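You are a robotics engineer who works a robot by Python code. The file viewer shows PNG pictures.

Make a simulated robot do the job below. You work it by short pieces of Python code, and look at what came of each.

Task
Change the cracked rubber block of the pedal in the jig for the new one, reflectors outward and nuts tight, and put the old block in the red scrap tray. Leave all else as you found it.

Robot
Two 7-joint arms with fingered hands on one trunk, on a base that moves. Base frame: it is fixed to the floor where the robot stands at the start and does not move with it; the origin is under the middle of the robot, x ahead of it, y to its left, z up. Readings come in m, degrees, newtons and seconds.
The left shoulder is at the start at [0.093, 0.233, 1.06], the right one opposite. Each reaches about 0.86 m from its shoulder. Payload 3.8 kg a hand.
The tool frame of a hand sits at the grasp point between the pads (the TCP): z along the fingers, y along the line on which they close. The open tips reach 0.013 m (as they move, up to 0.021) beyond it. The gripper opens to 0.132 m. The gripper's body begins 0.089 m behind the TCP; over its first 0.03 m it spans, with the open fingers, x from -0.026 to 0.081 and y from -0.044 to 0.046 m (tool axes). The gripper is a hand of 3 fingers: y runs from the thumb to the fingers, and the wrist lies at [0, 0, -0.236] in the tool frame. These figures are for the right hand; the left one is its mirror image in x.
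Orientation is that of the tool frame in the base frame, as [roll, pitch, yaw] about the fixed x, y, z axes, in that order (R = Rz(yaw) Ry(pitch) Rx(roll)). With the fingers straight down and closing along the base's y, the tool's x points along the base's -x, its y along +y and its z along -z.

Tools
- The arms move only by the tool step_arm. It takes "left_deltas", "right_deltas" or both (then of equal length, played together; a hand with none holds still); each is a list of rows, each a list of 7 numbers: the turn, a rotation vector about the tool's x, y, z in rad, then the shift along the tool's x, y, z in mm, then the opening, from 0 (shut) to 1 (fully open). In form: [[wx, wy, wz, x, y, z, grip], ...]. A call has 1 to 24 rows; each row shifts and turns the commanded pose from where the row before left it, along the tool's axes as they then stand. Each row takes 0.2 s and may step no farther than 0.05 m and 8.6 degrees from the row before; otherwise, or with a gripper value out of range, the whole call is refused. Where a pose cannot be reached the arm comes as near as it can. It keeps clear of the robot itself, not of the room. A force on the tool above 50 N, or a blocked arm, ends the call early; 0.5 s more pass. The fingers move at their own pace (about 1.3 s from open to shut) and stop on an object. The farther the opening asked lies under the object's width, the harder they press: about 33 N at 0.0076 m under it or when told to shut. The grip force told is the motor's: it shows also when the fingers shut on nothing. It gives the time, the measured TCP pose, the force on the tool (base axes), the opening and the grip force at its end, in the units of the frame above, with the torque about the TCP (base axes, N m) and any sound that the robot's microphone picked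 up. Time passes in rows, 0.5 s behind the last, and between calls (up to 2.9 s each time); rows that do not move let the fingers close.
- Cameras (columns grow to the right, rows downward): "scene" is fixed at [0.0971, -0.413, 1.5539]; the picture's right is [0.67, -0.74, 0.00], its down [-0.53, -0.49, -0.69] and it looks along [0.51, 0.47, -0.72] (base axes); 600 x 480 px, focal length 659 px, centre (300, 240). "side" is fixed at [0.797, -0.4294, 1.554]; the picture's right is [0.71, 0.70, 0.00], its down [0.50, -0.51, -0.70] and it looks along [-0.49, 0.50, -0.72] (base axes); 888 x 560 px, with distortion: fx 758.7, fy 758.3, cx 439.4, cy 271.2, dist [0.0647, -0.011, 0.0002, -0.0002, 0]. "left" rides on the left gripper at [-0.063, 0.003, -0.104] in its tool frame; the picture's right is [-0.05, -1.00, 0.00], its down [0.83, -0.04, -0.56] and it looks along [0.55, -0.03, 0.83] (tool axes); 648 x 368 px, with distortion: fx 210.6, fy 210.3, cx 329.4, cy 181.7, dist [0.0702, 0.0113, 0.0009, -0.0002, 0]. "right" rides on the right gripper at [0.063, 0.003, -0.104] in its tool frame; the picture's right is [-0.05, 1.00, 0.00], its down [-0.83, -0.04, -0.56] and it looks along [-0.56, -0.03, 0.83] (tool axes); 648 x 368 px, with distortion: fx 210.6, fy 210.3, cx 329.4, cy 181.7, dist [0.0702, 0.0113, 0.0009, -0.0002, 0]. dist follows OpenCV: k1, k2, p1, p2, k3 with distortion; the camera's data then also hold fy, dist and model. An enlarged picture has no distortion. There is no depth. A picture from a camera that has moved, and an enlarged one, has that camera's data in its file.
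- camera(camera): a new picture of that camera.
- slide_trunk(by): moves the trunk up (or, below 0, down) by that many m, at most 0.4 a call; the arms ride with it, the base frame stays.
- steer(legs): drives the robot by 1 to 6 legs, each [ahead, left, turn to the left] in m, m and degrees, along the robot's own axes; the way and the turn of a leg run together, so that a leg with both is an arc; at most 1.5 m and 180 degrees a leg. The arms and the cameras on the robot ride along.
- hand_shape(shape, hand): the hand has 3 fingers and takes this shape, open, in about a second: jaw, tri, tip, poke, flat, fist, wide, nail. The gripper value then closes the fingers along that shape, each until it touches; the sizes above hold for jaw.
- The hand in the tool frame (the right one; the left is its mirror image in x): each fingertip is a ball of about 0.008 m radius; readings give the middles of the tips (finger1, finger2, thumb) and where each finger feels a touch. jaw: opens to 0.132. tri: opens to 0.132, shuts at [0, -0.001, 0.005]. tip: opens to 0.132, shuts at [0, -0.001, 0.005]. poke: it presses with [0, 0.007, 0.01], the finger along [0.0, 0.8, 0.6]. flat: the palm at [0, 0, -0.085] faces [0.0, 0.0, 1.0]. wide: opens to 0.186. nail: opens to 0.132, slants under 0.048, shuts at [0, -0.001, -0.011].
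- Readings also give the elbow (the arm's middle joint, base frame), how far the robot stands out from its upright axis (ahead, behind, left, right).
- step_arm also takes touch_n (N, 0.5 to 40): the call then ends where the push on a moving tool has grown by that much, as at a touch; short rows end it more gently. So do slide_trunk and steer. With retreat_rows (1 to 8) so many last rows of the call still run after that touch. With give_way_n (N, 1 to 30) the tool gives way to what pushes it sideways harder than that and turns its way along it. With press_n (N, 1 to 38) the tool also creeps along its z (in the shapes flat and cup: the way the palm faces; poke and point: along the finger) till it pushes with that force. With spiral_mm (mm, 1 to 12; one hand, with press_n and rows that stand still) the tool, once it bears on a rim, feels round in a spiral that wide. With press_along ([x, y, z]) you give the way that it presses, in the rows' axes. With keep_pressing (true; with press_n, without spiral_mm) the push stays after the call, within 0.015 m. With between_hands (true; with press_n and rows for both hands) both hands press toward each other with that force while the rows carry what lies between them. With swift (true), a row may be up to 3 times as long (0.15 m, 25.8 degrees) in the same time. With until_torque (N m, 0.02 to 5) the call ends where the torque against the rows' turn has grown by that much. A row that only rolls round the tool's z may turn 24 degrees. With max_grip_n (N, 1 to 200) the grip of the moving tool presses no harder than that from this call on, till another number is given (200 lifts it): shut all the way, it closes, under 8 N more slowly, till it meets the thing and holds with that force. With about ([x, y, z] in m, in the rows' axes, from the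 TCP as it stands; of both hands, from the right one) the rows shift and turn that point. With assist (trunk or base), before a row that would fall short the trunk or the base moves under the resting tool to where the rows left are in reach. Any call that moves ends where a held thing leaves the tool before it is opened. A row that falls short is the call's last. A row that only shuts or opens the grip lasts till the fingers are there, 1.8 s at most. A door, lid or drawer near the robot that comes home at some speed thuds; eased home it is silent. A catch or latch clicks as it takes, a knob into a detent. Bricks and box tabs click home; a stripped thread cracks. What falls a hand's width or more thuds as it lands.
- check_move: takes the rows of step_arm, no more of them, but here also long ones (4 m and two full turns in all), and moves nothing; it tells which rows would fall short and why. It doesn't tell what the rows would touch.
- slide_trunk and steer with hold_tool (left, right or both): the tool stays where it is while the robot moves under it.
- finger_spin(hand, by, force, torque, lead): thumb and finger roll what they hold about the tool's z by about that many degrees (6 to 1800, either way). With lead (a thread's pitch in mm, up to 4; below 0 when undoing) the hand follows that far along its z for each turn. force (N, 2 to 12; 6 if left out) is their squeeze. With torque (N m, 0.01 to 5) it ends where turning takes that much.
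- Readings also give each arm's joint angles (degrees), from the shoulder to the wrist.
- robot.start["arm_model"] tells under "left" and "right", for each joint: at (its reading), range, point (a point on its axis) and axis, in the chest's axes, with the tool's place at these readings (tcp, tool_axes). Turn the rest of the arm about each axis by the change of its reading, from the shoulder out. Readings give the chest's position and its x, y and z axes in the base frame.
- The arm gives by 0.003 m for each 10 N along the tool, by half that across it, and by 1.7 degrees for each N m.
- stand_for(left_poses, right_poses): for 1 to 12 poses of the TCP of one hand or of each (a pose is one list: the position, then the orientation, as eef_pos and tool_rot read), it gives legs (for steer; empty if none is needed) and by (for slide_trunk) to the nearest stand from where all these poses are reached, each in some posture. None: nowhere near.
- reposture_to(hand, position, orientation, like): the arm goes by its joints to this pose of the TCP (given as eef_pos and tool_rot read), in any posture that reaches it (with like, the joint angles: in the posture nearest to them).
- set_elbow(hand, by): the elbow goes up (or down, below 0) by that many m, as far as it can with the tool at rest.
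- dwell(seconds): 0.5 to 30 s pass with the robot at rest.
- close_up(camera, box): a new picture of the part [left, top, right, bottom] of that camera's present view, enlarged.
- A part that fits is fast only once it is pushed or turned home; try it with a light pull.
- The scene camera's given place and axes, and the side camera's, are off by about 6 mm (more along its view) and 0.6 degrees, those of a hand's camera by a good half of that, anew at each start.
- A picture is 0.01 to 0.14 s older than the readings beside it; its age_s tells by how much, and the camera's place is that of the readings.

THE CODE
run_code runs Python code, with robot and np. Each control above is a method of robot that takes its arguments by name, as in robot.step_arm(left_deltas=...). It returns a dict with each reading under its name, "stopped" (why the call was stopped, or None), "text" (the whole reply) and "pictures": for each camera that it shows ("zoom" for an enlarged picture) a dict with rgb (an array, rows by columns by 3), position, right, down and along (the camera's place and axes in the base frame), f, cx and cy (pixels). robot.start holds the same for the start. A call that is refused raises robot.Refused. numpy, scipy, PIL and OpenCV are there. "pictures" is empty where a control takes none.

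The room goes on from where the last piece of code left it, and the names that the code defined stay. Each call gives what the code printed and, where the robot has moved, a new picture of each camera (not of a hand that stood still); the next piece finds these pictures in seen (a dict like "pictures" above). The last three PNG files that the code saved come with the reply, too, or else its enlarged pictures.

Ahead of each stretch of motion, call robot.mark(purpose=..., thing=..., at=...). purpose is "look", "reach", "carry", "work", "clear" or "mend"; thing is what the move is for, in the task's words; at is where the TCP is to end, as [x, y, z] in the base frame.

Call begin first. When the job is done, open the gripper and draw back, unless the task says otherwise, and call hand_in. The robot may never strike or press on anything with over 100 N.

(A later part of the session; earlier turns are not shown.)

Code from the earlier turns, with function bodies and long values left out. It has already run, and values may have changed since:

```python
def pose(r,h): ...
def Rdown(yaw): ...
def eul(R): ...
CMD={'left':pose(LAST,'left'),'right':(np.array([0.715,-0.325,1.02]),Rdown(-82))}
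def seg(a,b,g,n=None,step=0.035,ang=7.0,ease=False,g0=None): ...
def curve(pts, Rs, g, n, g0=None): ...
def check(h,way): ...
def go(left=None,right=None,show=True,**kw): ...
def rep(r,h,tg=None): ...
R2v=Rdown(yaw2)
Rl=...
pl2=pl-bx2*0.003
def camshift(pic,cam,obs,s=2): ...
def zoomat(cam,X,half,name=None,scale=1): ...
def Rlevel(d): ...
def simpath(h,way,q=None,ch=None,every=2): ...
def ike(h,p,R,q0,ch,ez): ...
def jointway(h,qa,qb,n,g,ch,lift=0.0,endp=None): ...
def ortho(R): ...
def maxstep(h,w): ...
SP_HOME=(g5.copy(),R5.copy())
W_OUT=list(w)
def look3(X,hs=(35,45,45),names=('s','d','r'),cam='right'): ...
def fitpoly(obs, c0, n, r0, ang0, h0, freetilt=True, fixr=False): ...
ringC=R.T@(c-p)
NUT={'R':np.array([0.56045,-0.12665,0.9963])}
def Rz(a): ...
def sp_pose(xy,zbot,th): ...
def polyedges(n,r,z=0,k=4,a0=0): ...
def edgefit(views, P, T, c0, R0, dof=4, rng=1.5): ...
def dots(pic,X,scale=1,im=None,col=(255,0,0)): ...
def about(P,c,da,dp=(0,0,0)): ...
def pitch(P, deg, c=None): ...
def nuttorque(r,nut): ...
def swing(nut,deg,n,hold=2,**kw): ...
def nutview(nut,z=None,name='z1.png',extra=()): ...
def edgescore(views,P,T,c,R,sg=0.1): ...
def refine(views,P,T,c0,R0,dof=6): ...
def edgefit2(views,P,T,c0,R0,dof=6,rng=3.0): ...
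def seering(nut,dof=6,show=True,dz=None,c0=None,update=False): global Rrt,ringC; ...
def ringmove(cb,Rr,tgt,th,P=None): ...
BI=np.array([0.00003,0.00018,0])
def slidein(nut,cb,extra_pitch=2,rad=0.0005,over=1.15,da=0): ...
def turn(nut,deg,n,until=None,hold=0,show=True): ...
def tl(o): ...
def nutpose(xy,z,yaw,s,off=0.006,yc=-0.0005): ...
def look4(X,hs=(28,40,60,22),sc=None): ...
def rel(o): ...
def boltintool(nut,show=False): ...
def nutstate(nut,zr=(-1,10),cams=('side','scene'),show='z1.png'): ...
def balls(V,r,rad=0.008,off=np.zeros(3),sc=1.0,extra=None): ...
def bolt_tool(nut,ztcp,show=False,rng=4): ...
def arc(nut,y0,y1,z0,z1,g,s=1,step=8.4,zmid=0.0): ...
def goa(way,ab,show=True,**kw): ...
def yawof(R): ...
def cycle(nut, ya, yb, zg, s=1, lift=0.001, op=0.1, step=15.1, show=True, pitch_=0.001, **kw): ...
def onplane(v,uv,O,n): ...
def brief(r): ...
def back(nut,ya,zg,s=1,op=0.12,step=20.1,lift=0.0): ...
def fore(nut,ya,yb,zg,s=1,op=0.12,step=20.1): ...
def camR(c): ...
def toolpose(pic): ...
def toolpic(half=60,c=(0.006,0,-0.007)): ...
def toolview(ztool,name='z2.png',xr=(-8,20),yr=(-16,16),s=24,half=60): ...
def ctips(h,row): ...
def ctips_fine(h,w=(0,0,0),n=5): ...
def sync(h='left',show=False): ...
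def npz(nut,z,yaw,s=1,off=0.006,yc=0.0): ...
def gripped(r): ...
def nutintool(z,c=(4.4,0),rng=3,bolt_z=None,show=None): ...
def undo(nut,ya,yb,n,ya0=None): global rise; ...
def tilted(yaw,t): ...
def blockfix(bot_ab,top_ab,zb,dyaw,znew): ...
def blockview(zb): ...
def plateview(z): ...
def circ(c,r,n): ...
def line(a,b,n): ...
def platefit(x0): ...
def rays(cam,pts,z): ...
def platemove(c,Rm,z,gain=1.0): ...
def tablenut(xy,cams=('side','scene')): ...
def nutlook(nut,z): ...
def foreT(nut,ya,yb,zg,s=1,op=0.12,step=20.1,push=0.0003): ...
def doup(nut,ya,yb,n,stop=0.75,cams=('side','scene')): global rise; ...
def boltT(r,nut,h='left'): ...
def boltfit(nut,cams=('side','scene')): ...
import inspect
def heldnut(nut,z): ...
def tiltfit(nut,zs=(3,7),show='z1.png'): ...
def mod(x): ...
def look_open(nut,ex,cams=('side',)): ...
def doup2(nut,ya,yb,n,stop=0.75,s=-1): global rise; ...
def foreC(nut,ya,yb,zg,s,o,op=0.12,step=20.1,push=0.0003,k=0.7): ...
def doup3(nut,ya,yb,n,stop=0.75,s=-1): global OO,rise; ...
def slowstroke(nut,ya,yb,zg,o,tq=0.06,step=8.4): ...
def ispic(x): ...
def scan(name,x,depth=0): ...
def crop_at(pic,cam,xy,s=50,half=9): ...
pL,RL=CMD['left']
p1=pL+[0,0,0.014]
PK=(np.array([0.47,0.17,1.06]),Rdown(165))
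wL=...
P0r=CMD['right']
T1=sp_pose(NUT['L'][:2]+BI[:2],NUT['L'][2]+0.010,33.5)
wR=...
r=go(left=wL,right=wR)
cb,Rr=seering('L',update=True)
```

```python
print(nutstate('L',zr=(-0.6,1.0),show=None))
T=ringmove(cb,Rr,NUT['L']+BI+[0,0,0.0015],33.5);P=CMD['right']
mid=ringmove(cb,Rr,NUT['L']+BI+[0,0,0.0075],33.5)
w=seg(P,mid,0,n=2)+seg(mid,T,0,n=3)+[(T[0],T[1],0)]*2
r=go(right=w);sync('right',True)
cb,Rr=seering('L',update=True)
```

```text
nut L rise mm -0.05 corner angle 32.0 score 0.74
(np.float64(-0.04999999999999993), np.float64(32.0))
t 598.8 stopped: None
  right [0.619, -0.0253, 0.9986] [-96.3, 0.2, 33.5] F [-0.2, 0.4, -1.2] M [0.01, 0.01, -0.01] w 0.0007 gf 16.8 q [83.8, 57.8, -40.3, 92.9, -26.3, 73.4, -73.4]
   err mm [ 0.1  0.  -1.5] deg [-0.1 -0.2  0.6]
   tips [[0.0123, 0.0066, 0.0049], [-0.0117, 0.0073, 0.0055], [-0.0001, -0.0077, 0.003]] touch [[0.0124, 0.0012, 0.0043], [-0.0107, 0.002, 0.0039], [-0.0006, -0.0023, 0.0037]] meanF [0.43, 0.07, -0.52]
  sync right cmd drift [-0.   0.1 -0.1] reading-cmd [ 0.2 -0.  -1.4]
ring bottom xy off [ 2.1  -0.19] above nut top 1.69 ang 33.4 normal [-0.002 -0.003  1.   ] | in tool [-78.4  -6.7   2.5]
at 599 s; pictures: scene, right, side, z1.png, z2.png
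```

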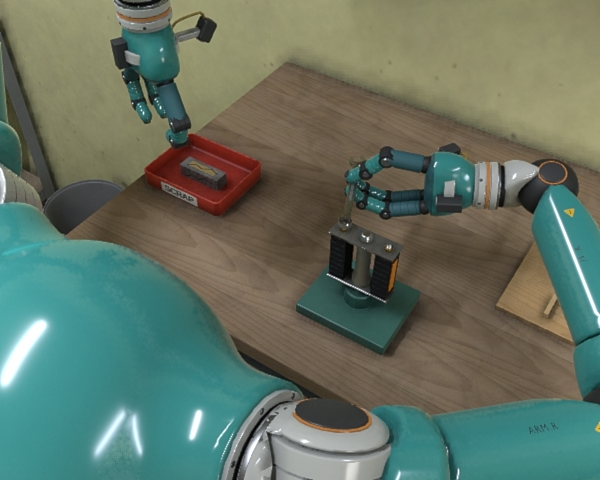

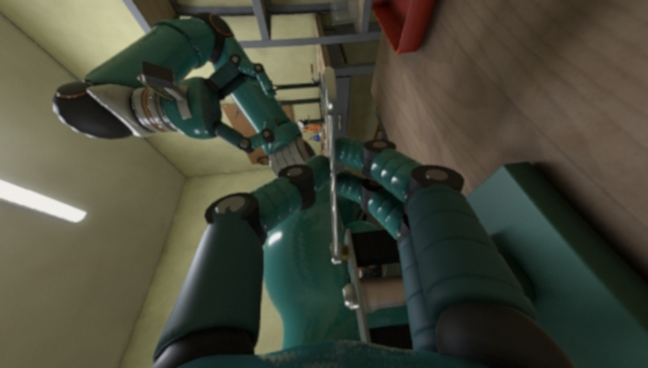

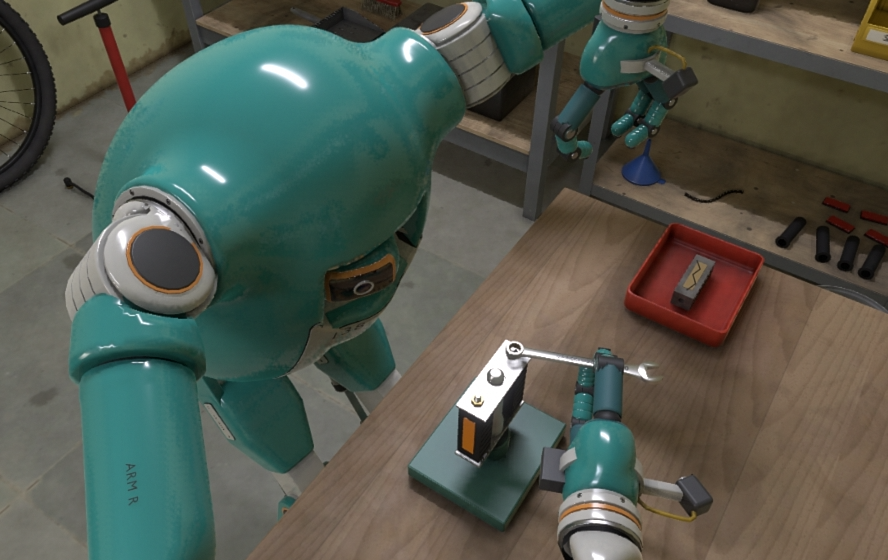

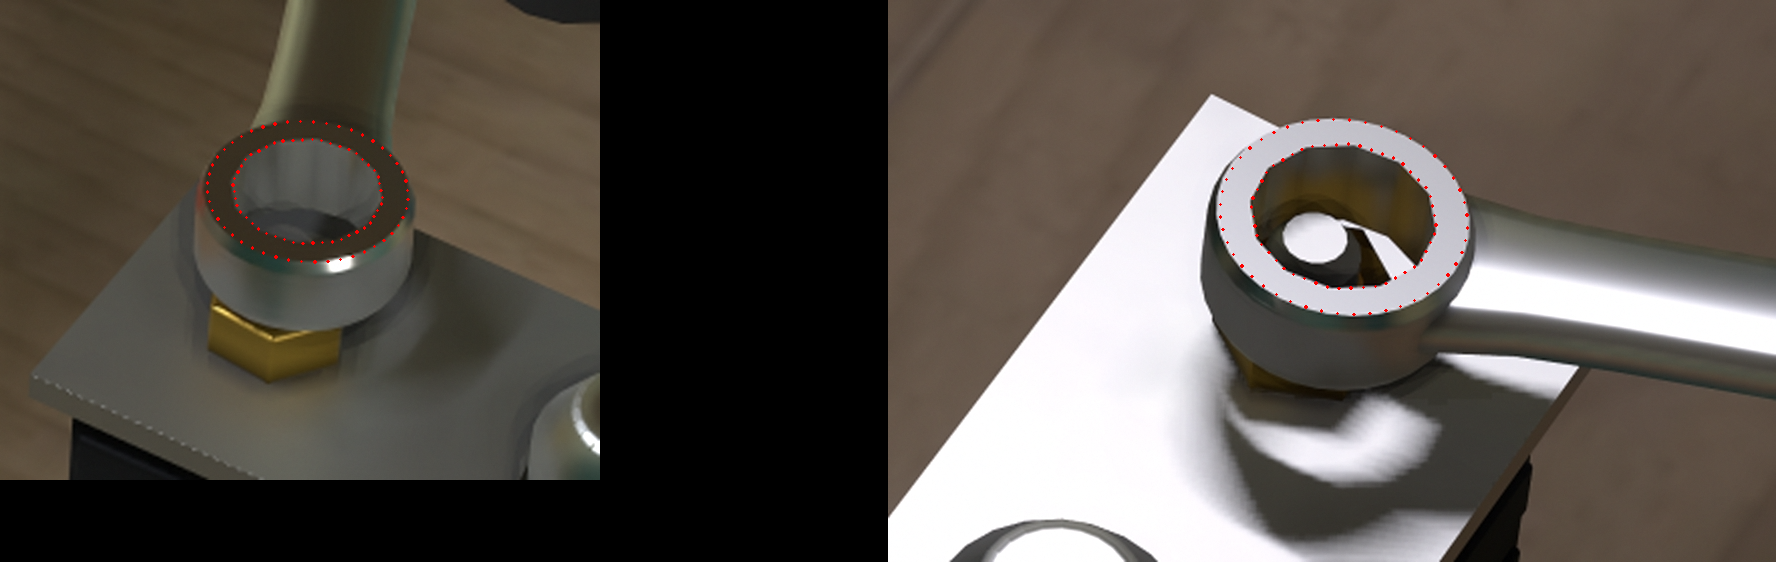

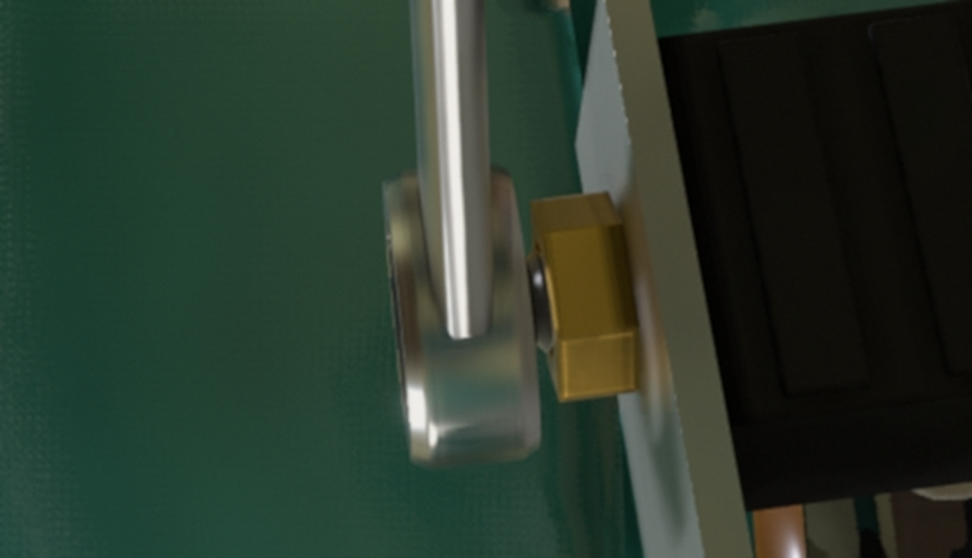

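```python
P=CMD['right']
T=ringmove(cb,Rr,NUT['L']+BI+[0,0,0.0008],33.0)
w=seg(P,T,0,n=3)+[(T[0],T[1],0)]+[(*pitch(T,d),0) for d in (1.5,3,4.5,6,6,6)]
r=go(right=w);sync('right',True)
cb,Rr=seering('L',dz=-0.5)
```

```text
t 600.9 stopped: None
  right [0.6164, -0.0258, 0.9986] [-96.2, -5.4, 32.9] F [-0.3, 0.1, 0.2] M [-0.04, 0.03, 0.0] w 0.0008 gf 16.9 q [83.2, 58.7, -39.7, 94.7, -26.4, 71.5, -78.5]
   err mm [-0.6 -0.4 -0.3] deg [-0.1  0.   0.4]
   tips [[0.0123, 0.0066, 0.0049], [-0.0121, 0.0067, 0.0043], [-0.0001, -0.0077, 0.003]] touch [[0.0118, 0.002, 0.0038], [-0.0112, 0.0007, 0.0039], [0.0002, -0.0017, 0.0042]] meanF [-0.31, 0.08, 0.3]
  sync right cmd drift [ 0.2 -0.1 -0.1] reading-cmd [-0.8 -0.3 -0.2]
ring bottom xy off [0.23 0.28] above nut top -4.3 ang 32.5 normal [-0.06  -0.037  0.998] | in tool [-77.4  -8.3   2. ]
at 601 s; pictures: scene, right, side, z1.png, z2.png
```

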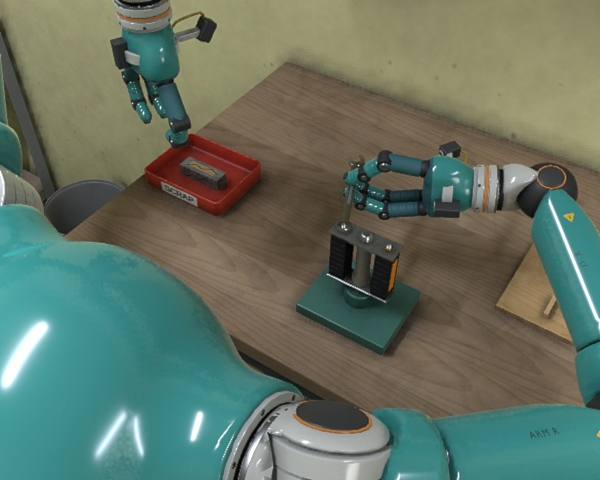

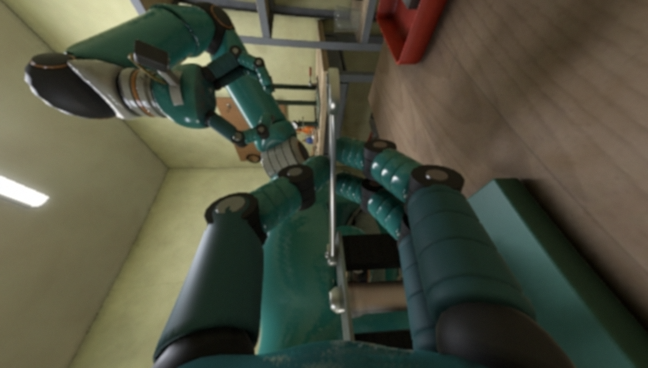

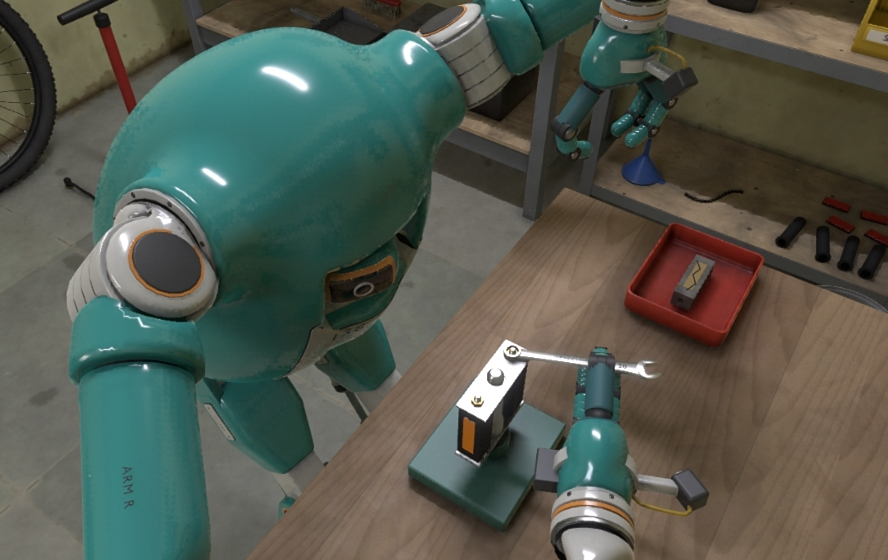

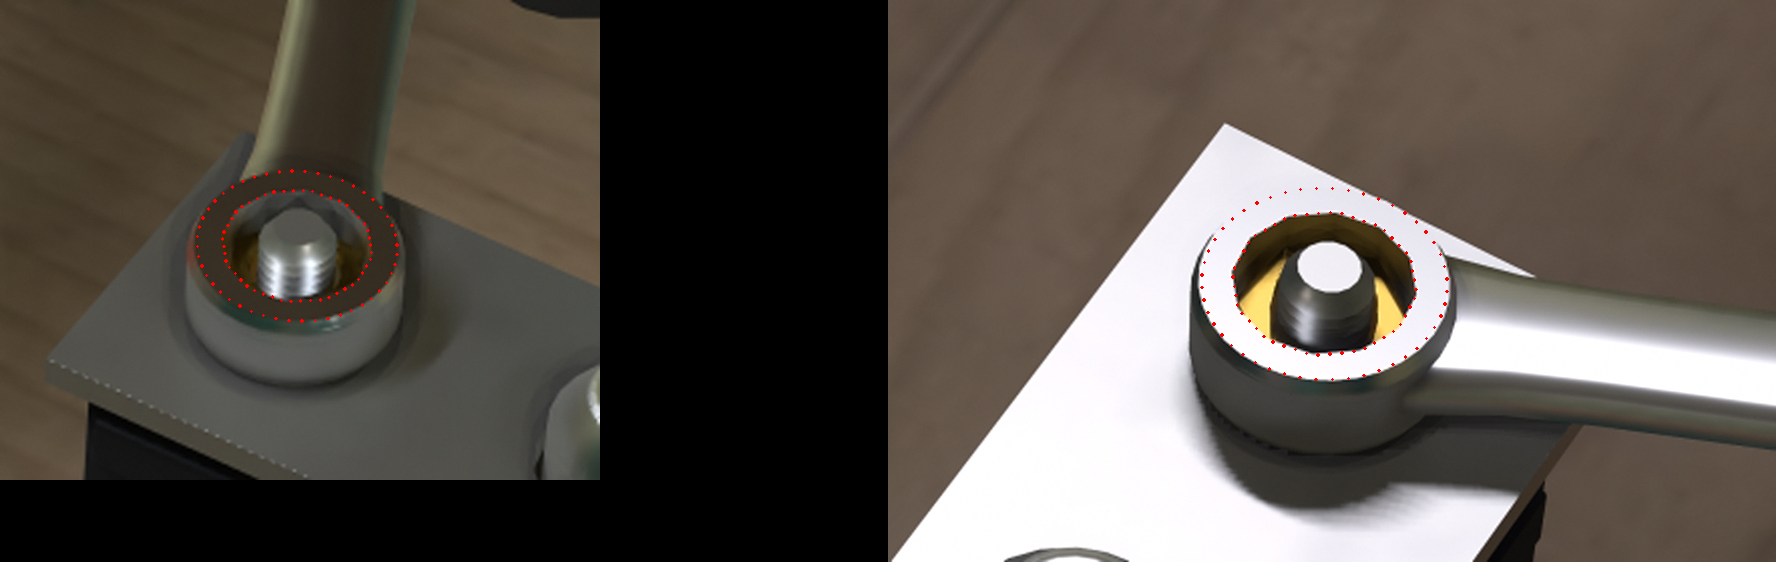

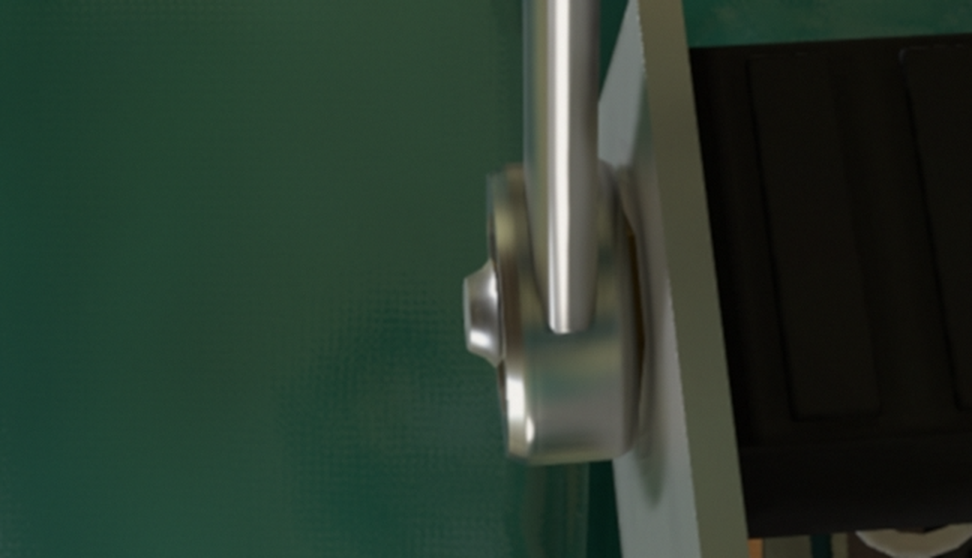

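```python
robot.mark(purpose='work',thing='left nut (spanner)',at=[float(x) for x in about(CMD['right'],NUT['L'],-35)[0]])
P=CMD['right'];cc=cb+[0,0,0.003]
w=[(*about(pitch(P,-3.8*i/3,cc),NUT['L'],-10*i/6),0) for i in (1,2,3)]+[(*about(pitch(P,-3.8,cc),NUT['L'],-10*i/6),0) for i in (4,5,6)]
r=go(right=w+[w[-1]]*3);sync('right',True);print('torque',nuttorque(r,'L'))
cb,Rr=seering('L',dz=-4.4);boltfit('R')
```

```text
t 602.8 stopped: None
  right [0.6224, -0.0381, 0.9938] [-96.2, -1.8, 22.8] F [-1.7, 1.0, -0.1] M [0.01, 0.02, 0.03] w 0.0008 gf 17.2 q [77.7, 65.4, -37.6, 102.6, -26.4, 60.7, -74.4]
   err mm [-0.8 -0.3  0.2] deg [ 0.  -0.1  0.3]
   tips [[0.0123, 0.0066, 0.0049], [-0.0121, 0.0067, 0.0043], [-0.0001, -0.0077, 0.003]] touch [[0.0121, 0.0012, 0.0041], [-0.0108, 0.0012, 0.0046], [-0.0007, -0.0023, 0.0042]] meanF [-1.9, 0.13, -0.13]
  sync right cmd drift [ 0.1 -0.1  0. ] reading-cmd [-0.9 -0.2  0.2]
torque 0.092
ring bottom xy off [0.07 0.18] above nut top -4.57 ang 23.3 normal [ 0.    -0.013  1.   ] | in tool [-77.3  -7.9   2. ]
bolt R shift [ 0.02 -0.05] 0.7
at 603 s; pictures: scene, right, side, z1.png, z2.png
```

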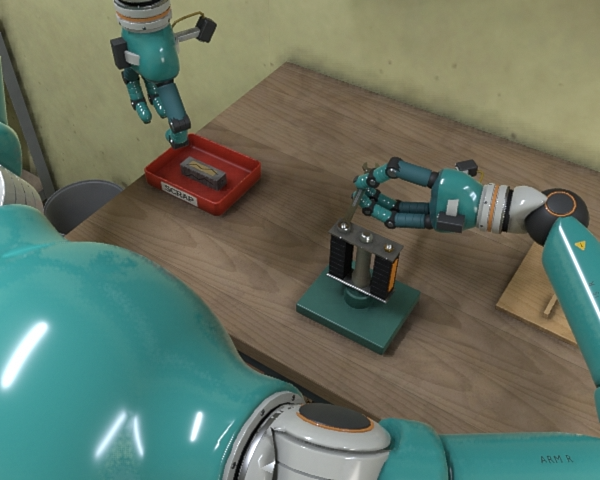

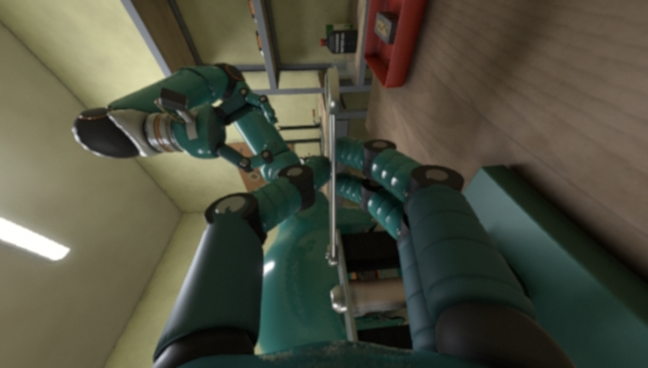

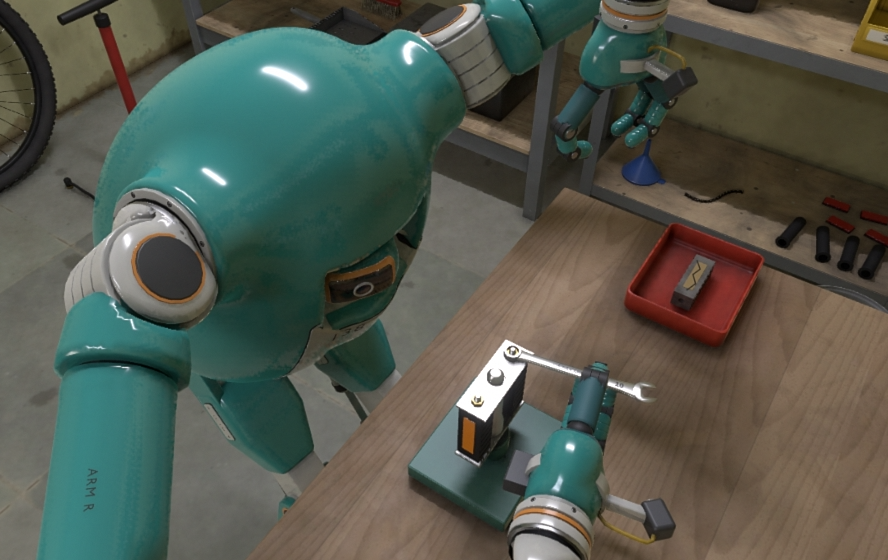

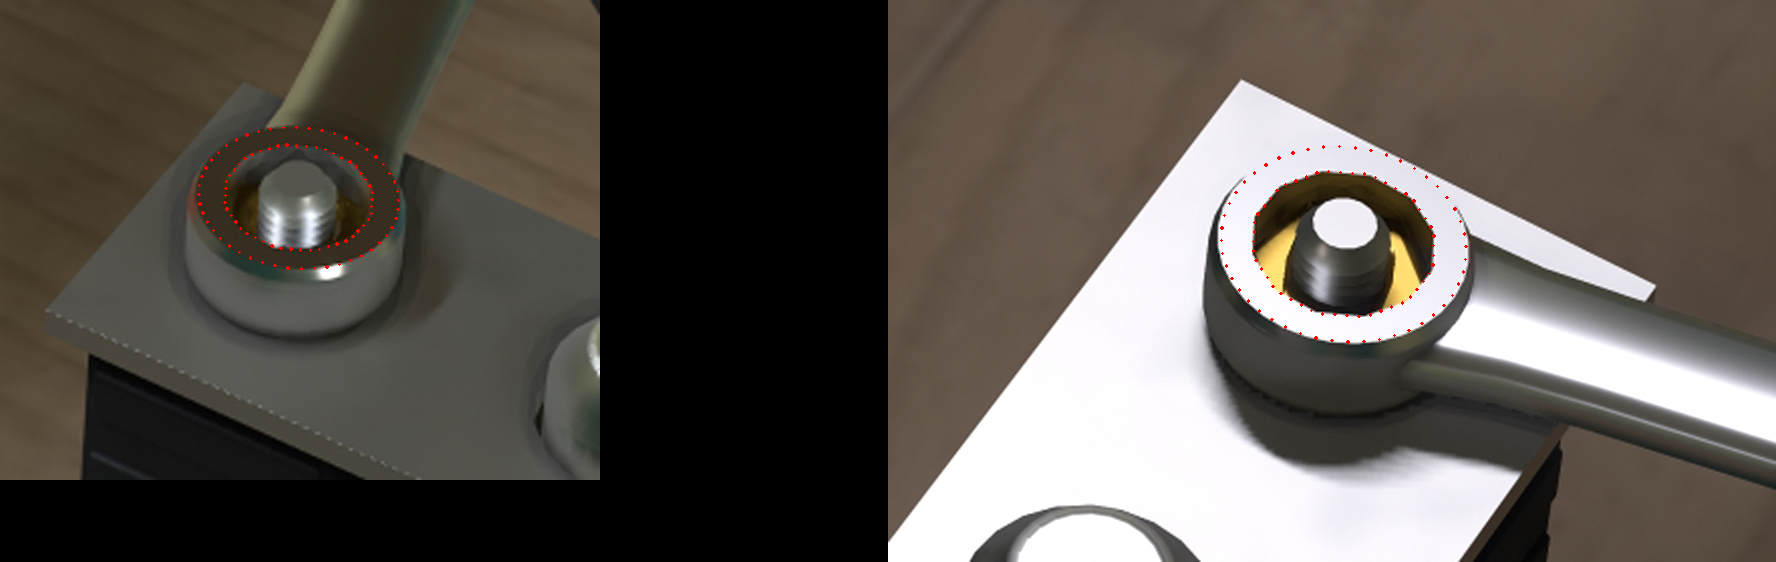

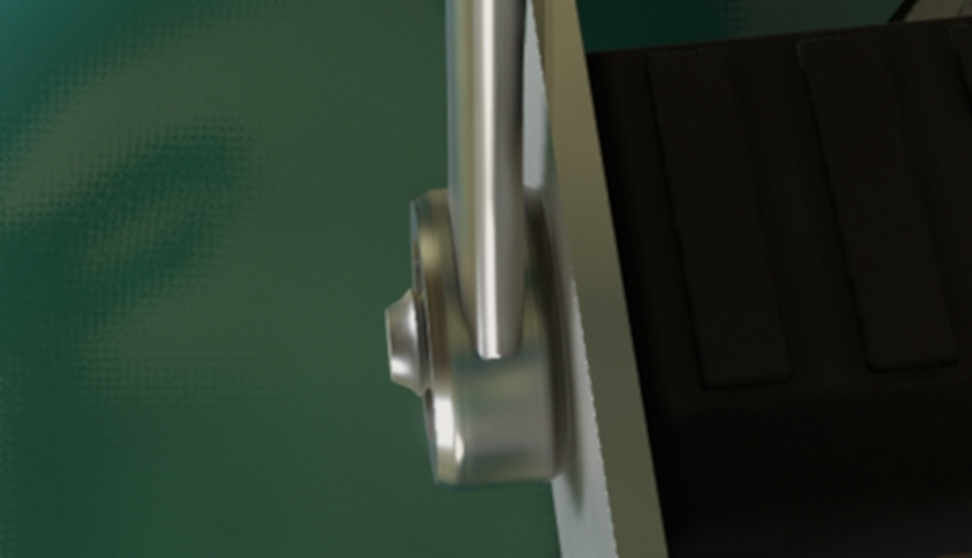

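```python
r=turn('L',-12,6,until=0.15,hold=3);sync('right',True)
cb,Rr=seering('L',dz=-4.4);boltfit('R');print([ (k,r[k]) for k in r if 'sound' in k or 'hear' in k]);print(r['text'][-600:])
```

```text
t 604.7 stopped None turned -11.8 torque 0.055 elbow [0.4845, -0.5169, 0.977]
  right [0.6267, -0.0537, 0.9938] [-96.3, -1.9, 10.7] F [-2.3, 0.4, -0.7] M [0.04, 0.01, -0.03] w 0.0007 gf 16.8 q [70.0, 73.5, -33.2, 112.8, -26.6, 46.6, -72.5]
   err mm [-0.8  0.1  0.2] deg [-0.1 -0.3  0.2]
   tips [[0.0123, 0.0066, 0.0049], [-0.0121, 0.0067, 0.0043], [-0.0001, -0.0077, 0.003]] touch [[0.0117, 0.0018, 0.0042], [-0.0109, 0.0013, 0.0037], [0.0003, -0.0019, 0.0041]] meanF [-2.19, 0.77, 0.01]
  sync right cmd drift [ 0. -0.  0.] reading-cmd [-0.8  0.1  0.1]
ring bottom xy off [0.05 0.18] above nut top -4.56 ang 10.8 normal [ 0.006 -0.02   1.   ] | in tool [-77.5  -8.1   1.7]
bolt R shift [ 0.02 -0.05] 0.7
[]
23, 0.0066, 0.0049], [-0.0121, 0.0067, 0.0043], [-0.0001, -0.0077, 0.003]]
right_touch: [[0.0117, 0.0018, 0.0042], [-0.0109, 0.0013, 0.0037], [0.0003, -0.0019, 0.0041]]
right_joint angles: [70.0, 73.5, -33.2, 112.8, -26.6, 46.6, -72.5]
right_elbow: [0.4845, -0.5169, 0.977]
right joints allow a turn about the tool's z of: [310.0, -130.0]
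trunk travel left (down, up): [-0.347, 0.134]
robot x, y, heading: [0.1699, -0.0431, 5.3]
stands out: [0.554, 0.28, 0.53, 0.574]
chest position: [0.2153, -0.037, 1.0446]
chest axes: [[0.8674, 0.0792, -0.4913], [-0.091, 0.9958, -0.0001], [0.4893, 0.0448, 0.871]]
at 605 s; pictures: scene, right, side, z1.png, z2.png
```

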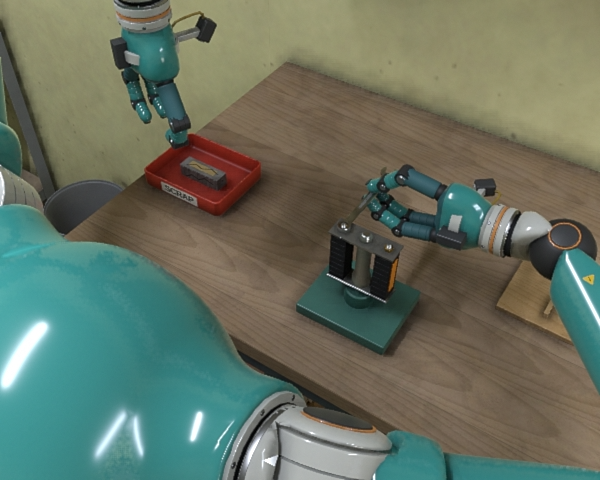

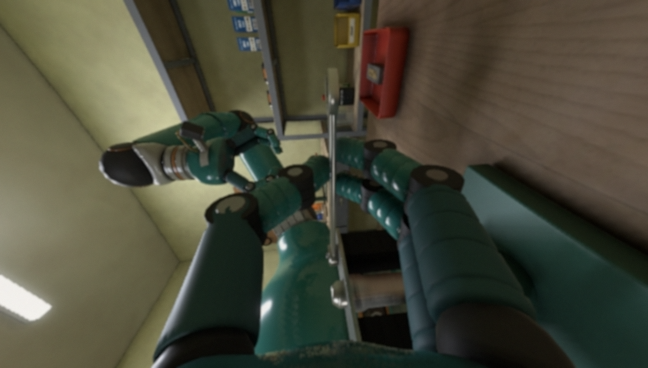

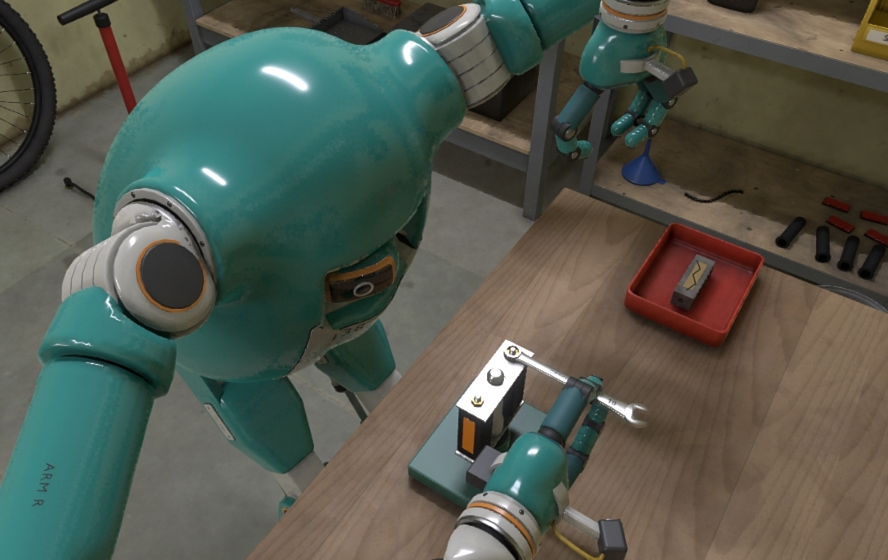

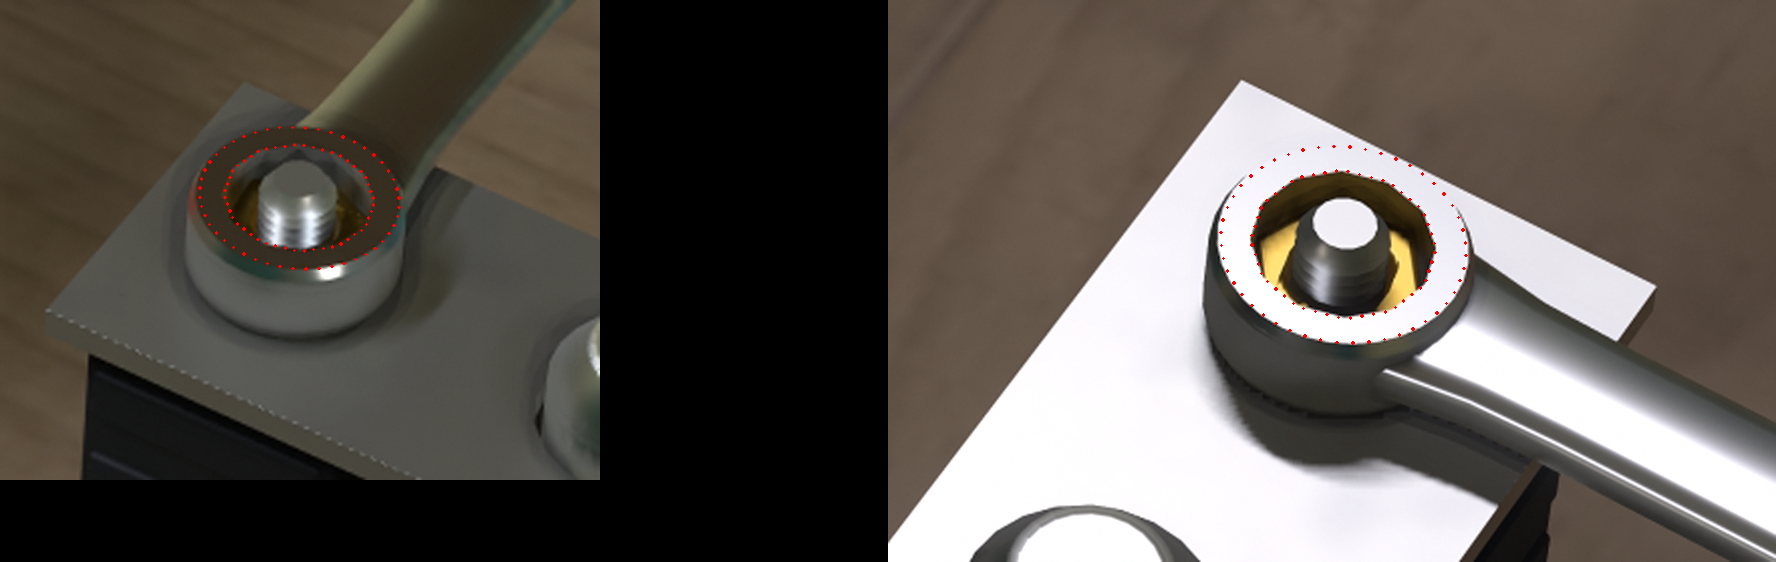

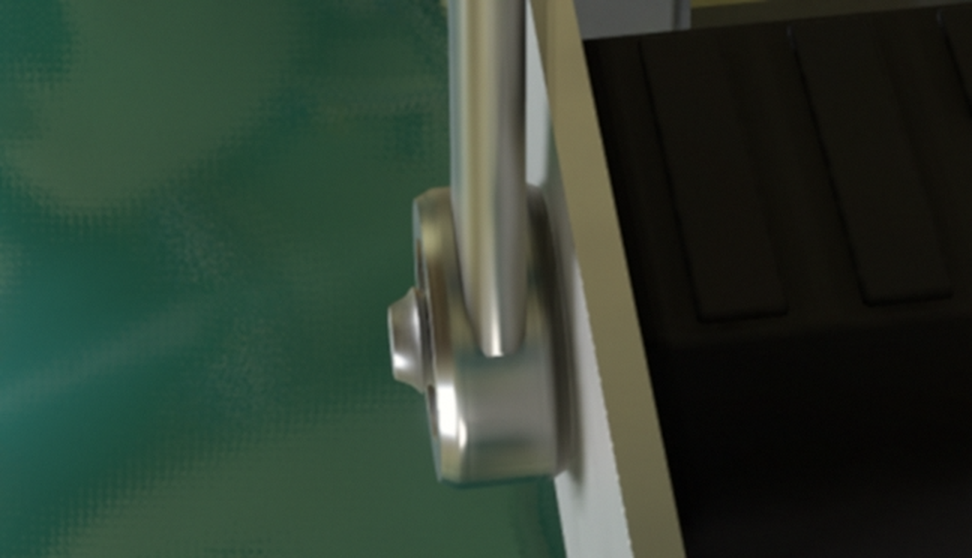

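```python
def nuttorque2(r,nut):
    p,R=pose(r,'right');F=np.array(r.get('right_mean force') or r['right_ft_force'])
    return round(float(np.cross(p-NUT[nut],F)[2]),3)
r=turn('L',-12,6,until=0.15,hold=4);sync('right',True);print('by force',nuttorque2(r,'L'))
cb,Rr=seering('L',dz=-4.4);boltfit('R');print([l for l in r['text'].split('\n') if 'sound' in l or 'hear' in l])
```

```text
t 606.8 stopped None turned -11.5 torque 0.111 elbow [0.4478, -0.5441, 0.9945]
  right [0.6276, -0.0706, 0.9941] [-96.3, -1.8, -1.0] F [1.8, 0.4, 0.1] M [0.0, 0.01, 0.03] w 0.0007 gf 16.7 q [61.5, 81.7, -28.4, 123.0, -26.1, 31.5, -71.1]
   err mm [-0.7 -0.4  0.4] deg [-0.1 -0.1  0.5]
   tips [[0.0123, 0.0066, 0.0049], [-0.0121, 0.0067, 0.0043], [-0.0001, -0.0077, 0.003]] touch [[0.0121, 0.0021, 0.0037], [-0.0108, 0.0007, 0.0042], [-0.0004, -0.0021, 0.0038]] meanF [0.79, 0.99, 0.01]
  sync right cmd drift [ 0.1 -0.   0.2] reading-cmd [-0.8 -0.3  0.3]
by force 0.081
ring bottom xy off [0.06 0.16] above nut top -4.6 ang -0.9 normal [ 0.004 -0.019  1.   ] | in tool [-77.6  -7.7   2.8]
bolt R shift [ 0.02 -0.05] 0.7
[]
at 607 s; pictures: scene, right, side, z1.png, z2.png
```

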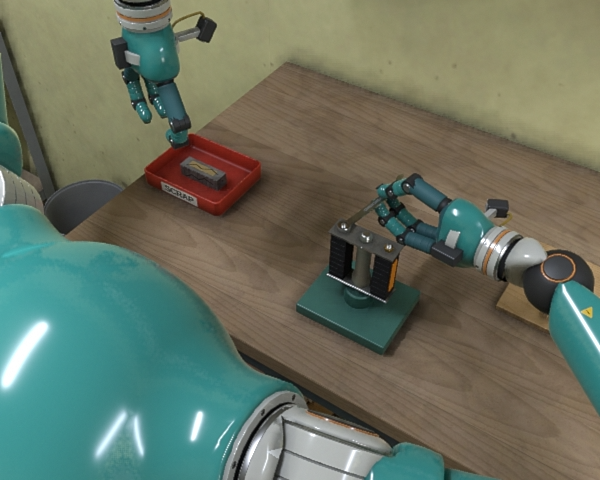

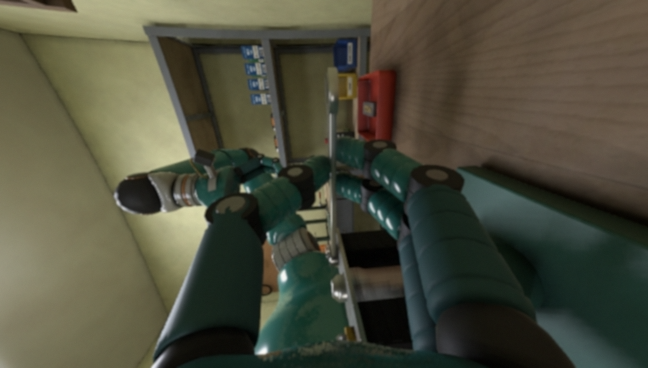

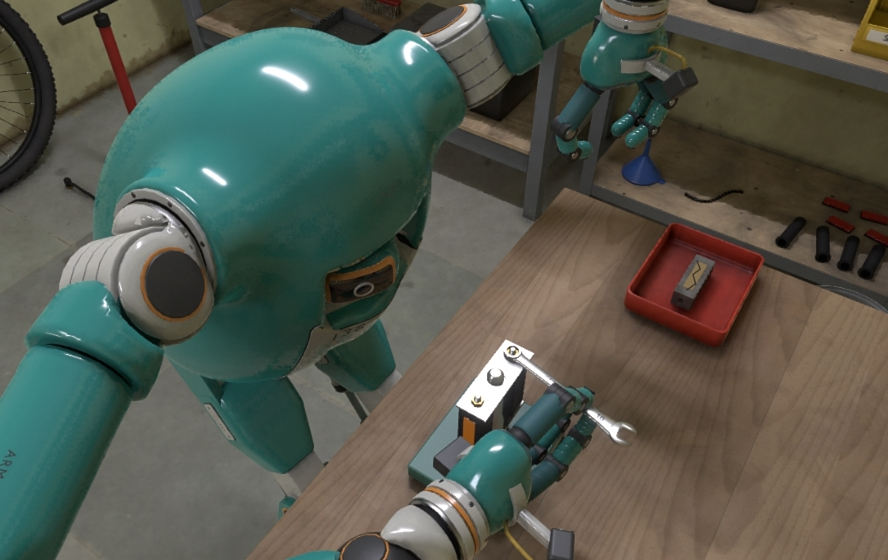

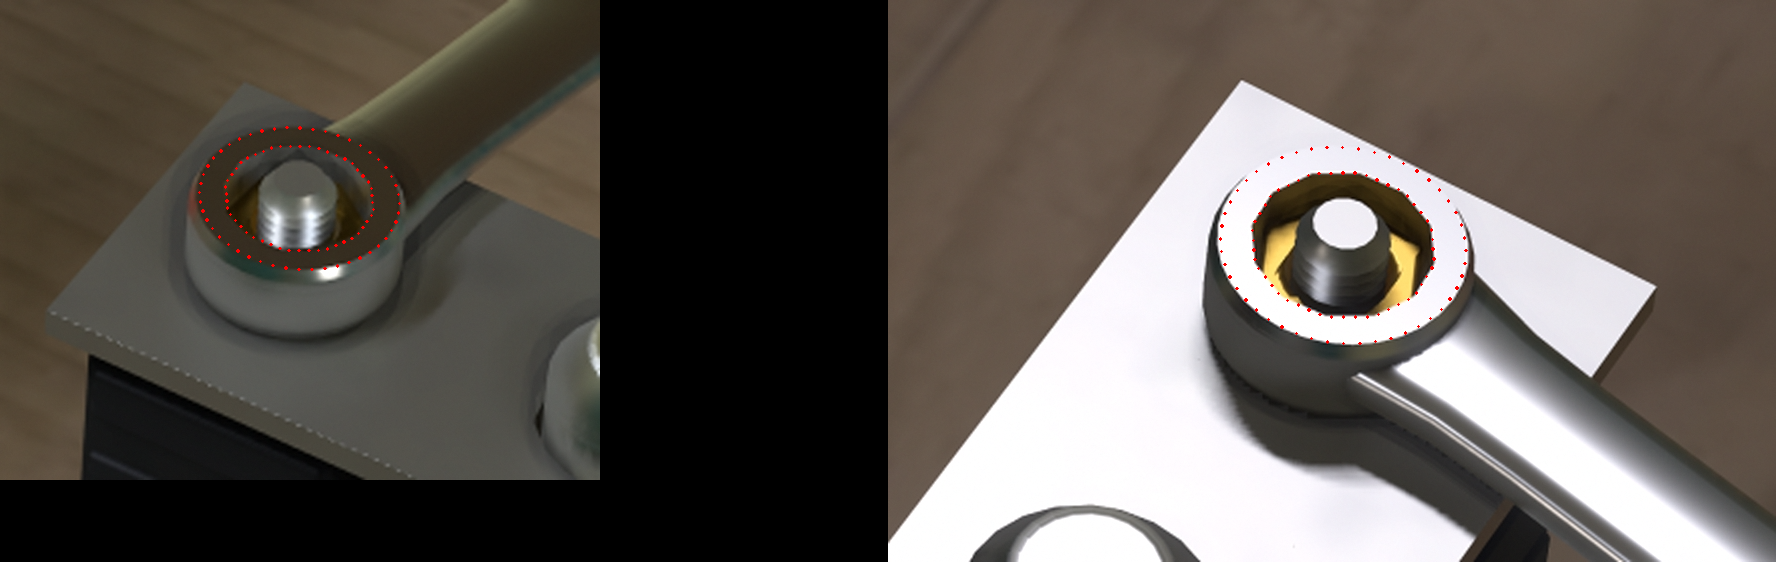

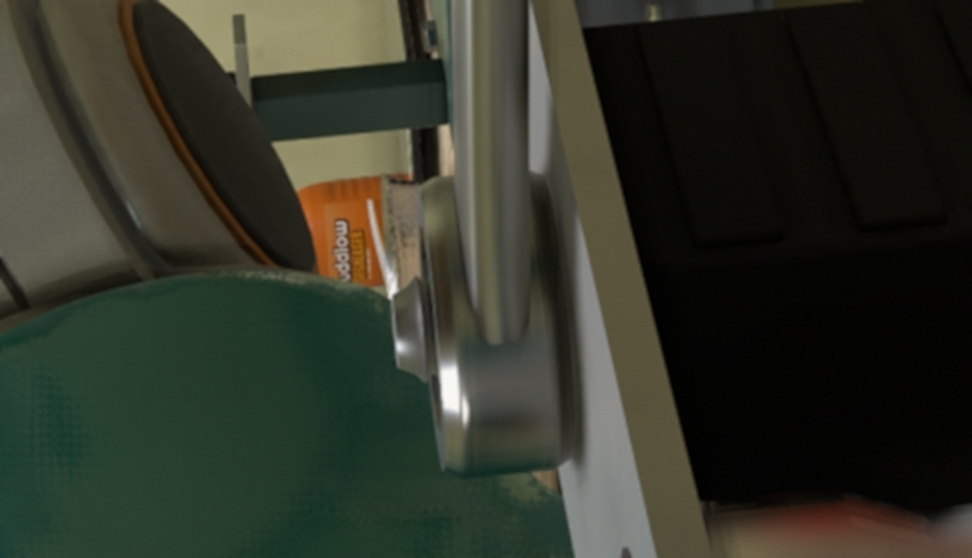

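```python
r=turn('L',-11,6,until=0.15,hold=4);sync('right',True);print('by force',nuttorque2(r,'L'))
cb,Rr=seering('L',dz=-4.4);boltfit('R',('scene',));print([l for l in r['text'].split('\n') if 'sound' in l or 'hear' in l])
```

```text
t 608.9 stopped None turned -10.7 torque 0.092 elbow [0.4131, -0.5663, 1.0221]
  right [0.6253, -0.084, 0.9938] [-96.2, -1.7, -12.2] F [-2.5, 1.7, 0.5] M [0.02, 0.02, 0.01] w 0.0007 gf 16.7 q [52.1, 89.3, -22.8, 132.3, -24.9, 16.0, -70.4]
   err mm [-0.8  1.2 -0. ] deg [-0.  -0.   0.3]
   tips [[0.0123, 0.0066, 0.0049], [-0.0121, 0.0067, 0.0043], [-0.0001, -0.0077, 0.003]] touch [[0.0122, 0.0016, 0.0034], [-0.01, 0.0005, 0.0039], [-0.0007, -0.0021, 0.0034]] meanF [-2.05, 1.59, 0.13]
  sync right cmd drift [ 0. -0.  0.] reading-cmd [-0.8  1.2 -0. ]
by force 0.082
ring bottom xy off [0.06 0.2 ] above nut top -4.65 ang -10.1 normal [ 0.007 -0.022  1.   ] | in tool [-77.4  -7.6   1.2]
bolt R shift [ 0.14 -0.05] 0.2
[]
at 609 s; pictures: scene, right, side, z1.png, z2.png
```

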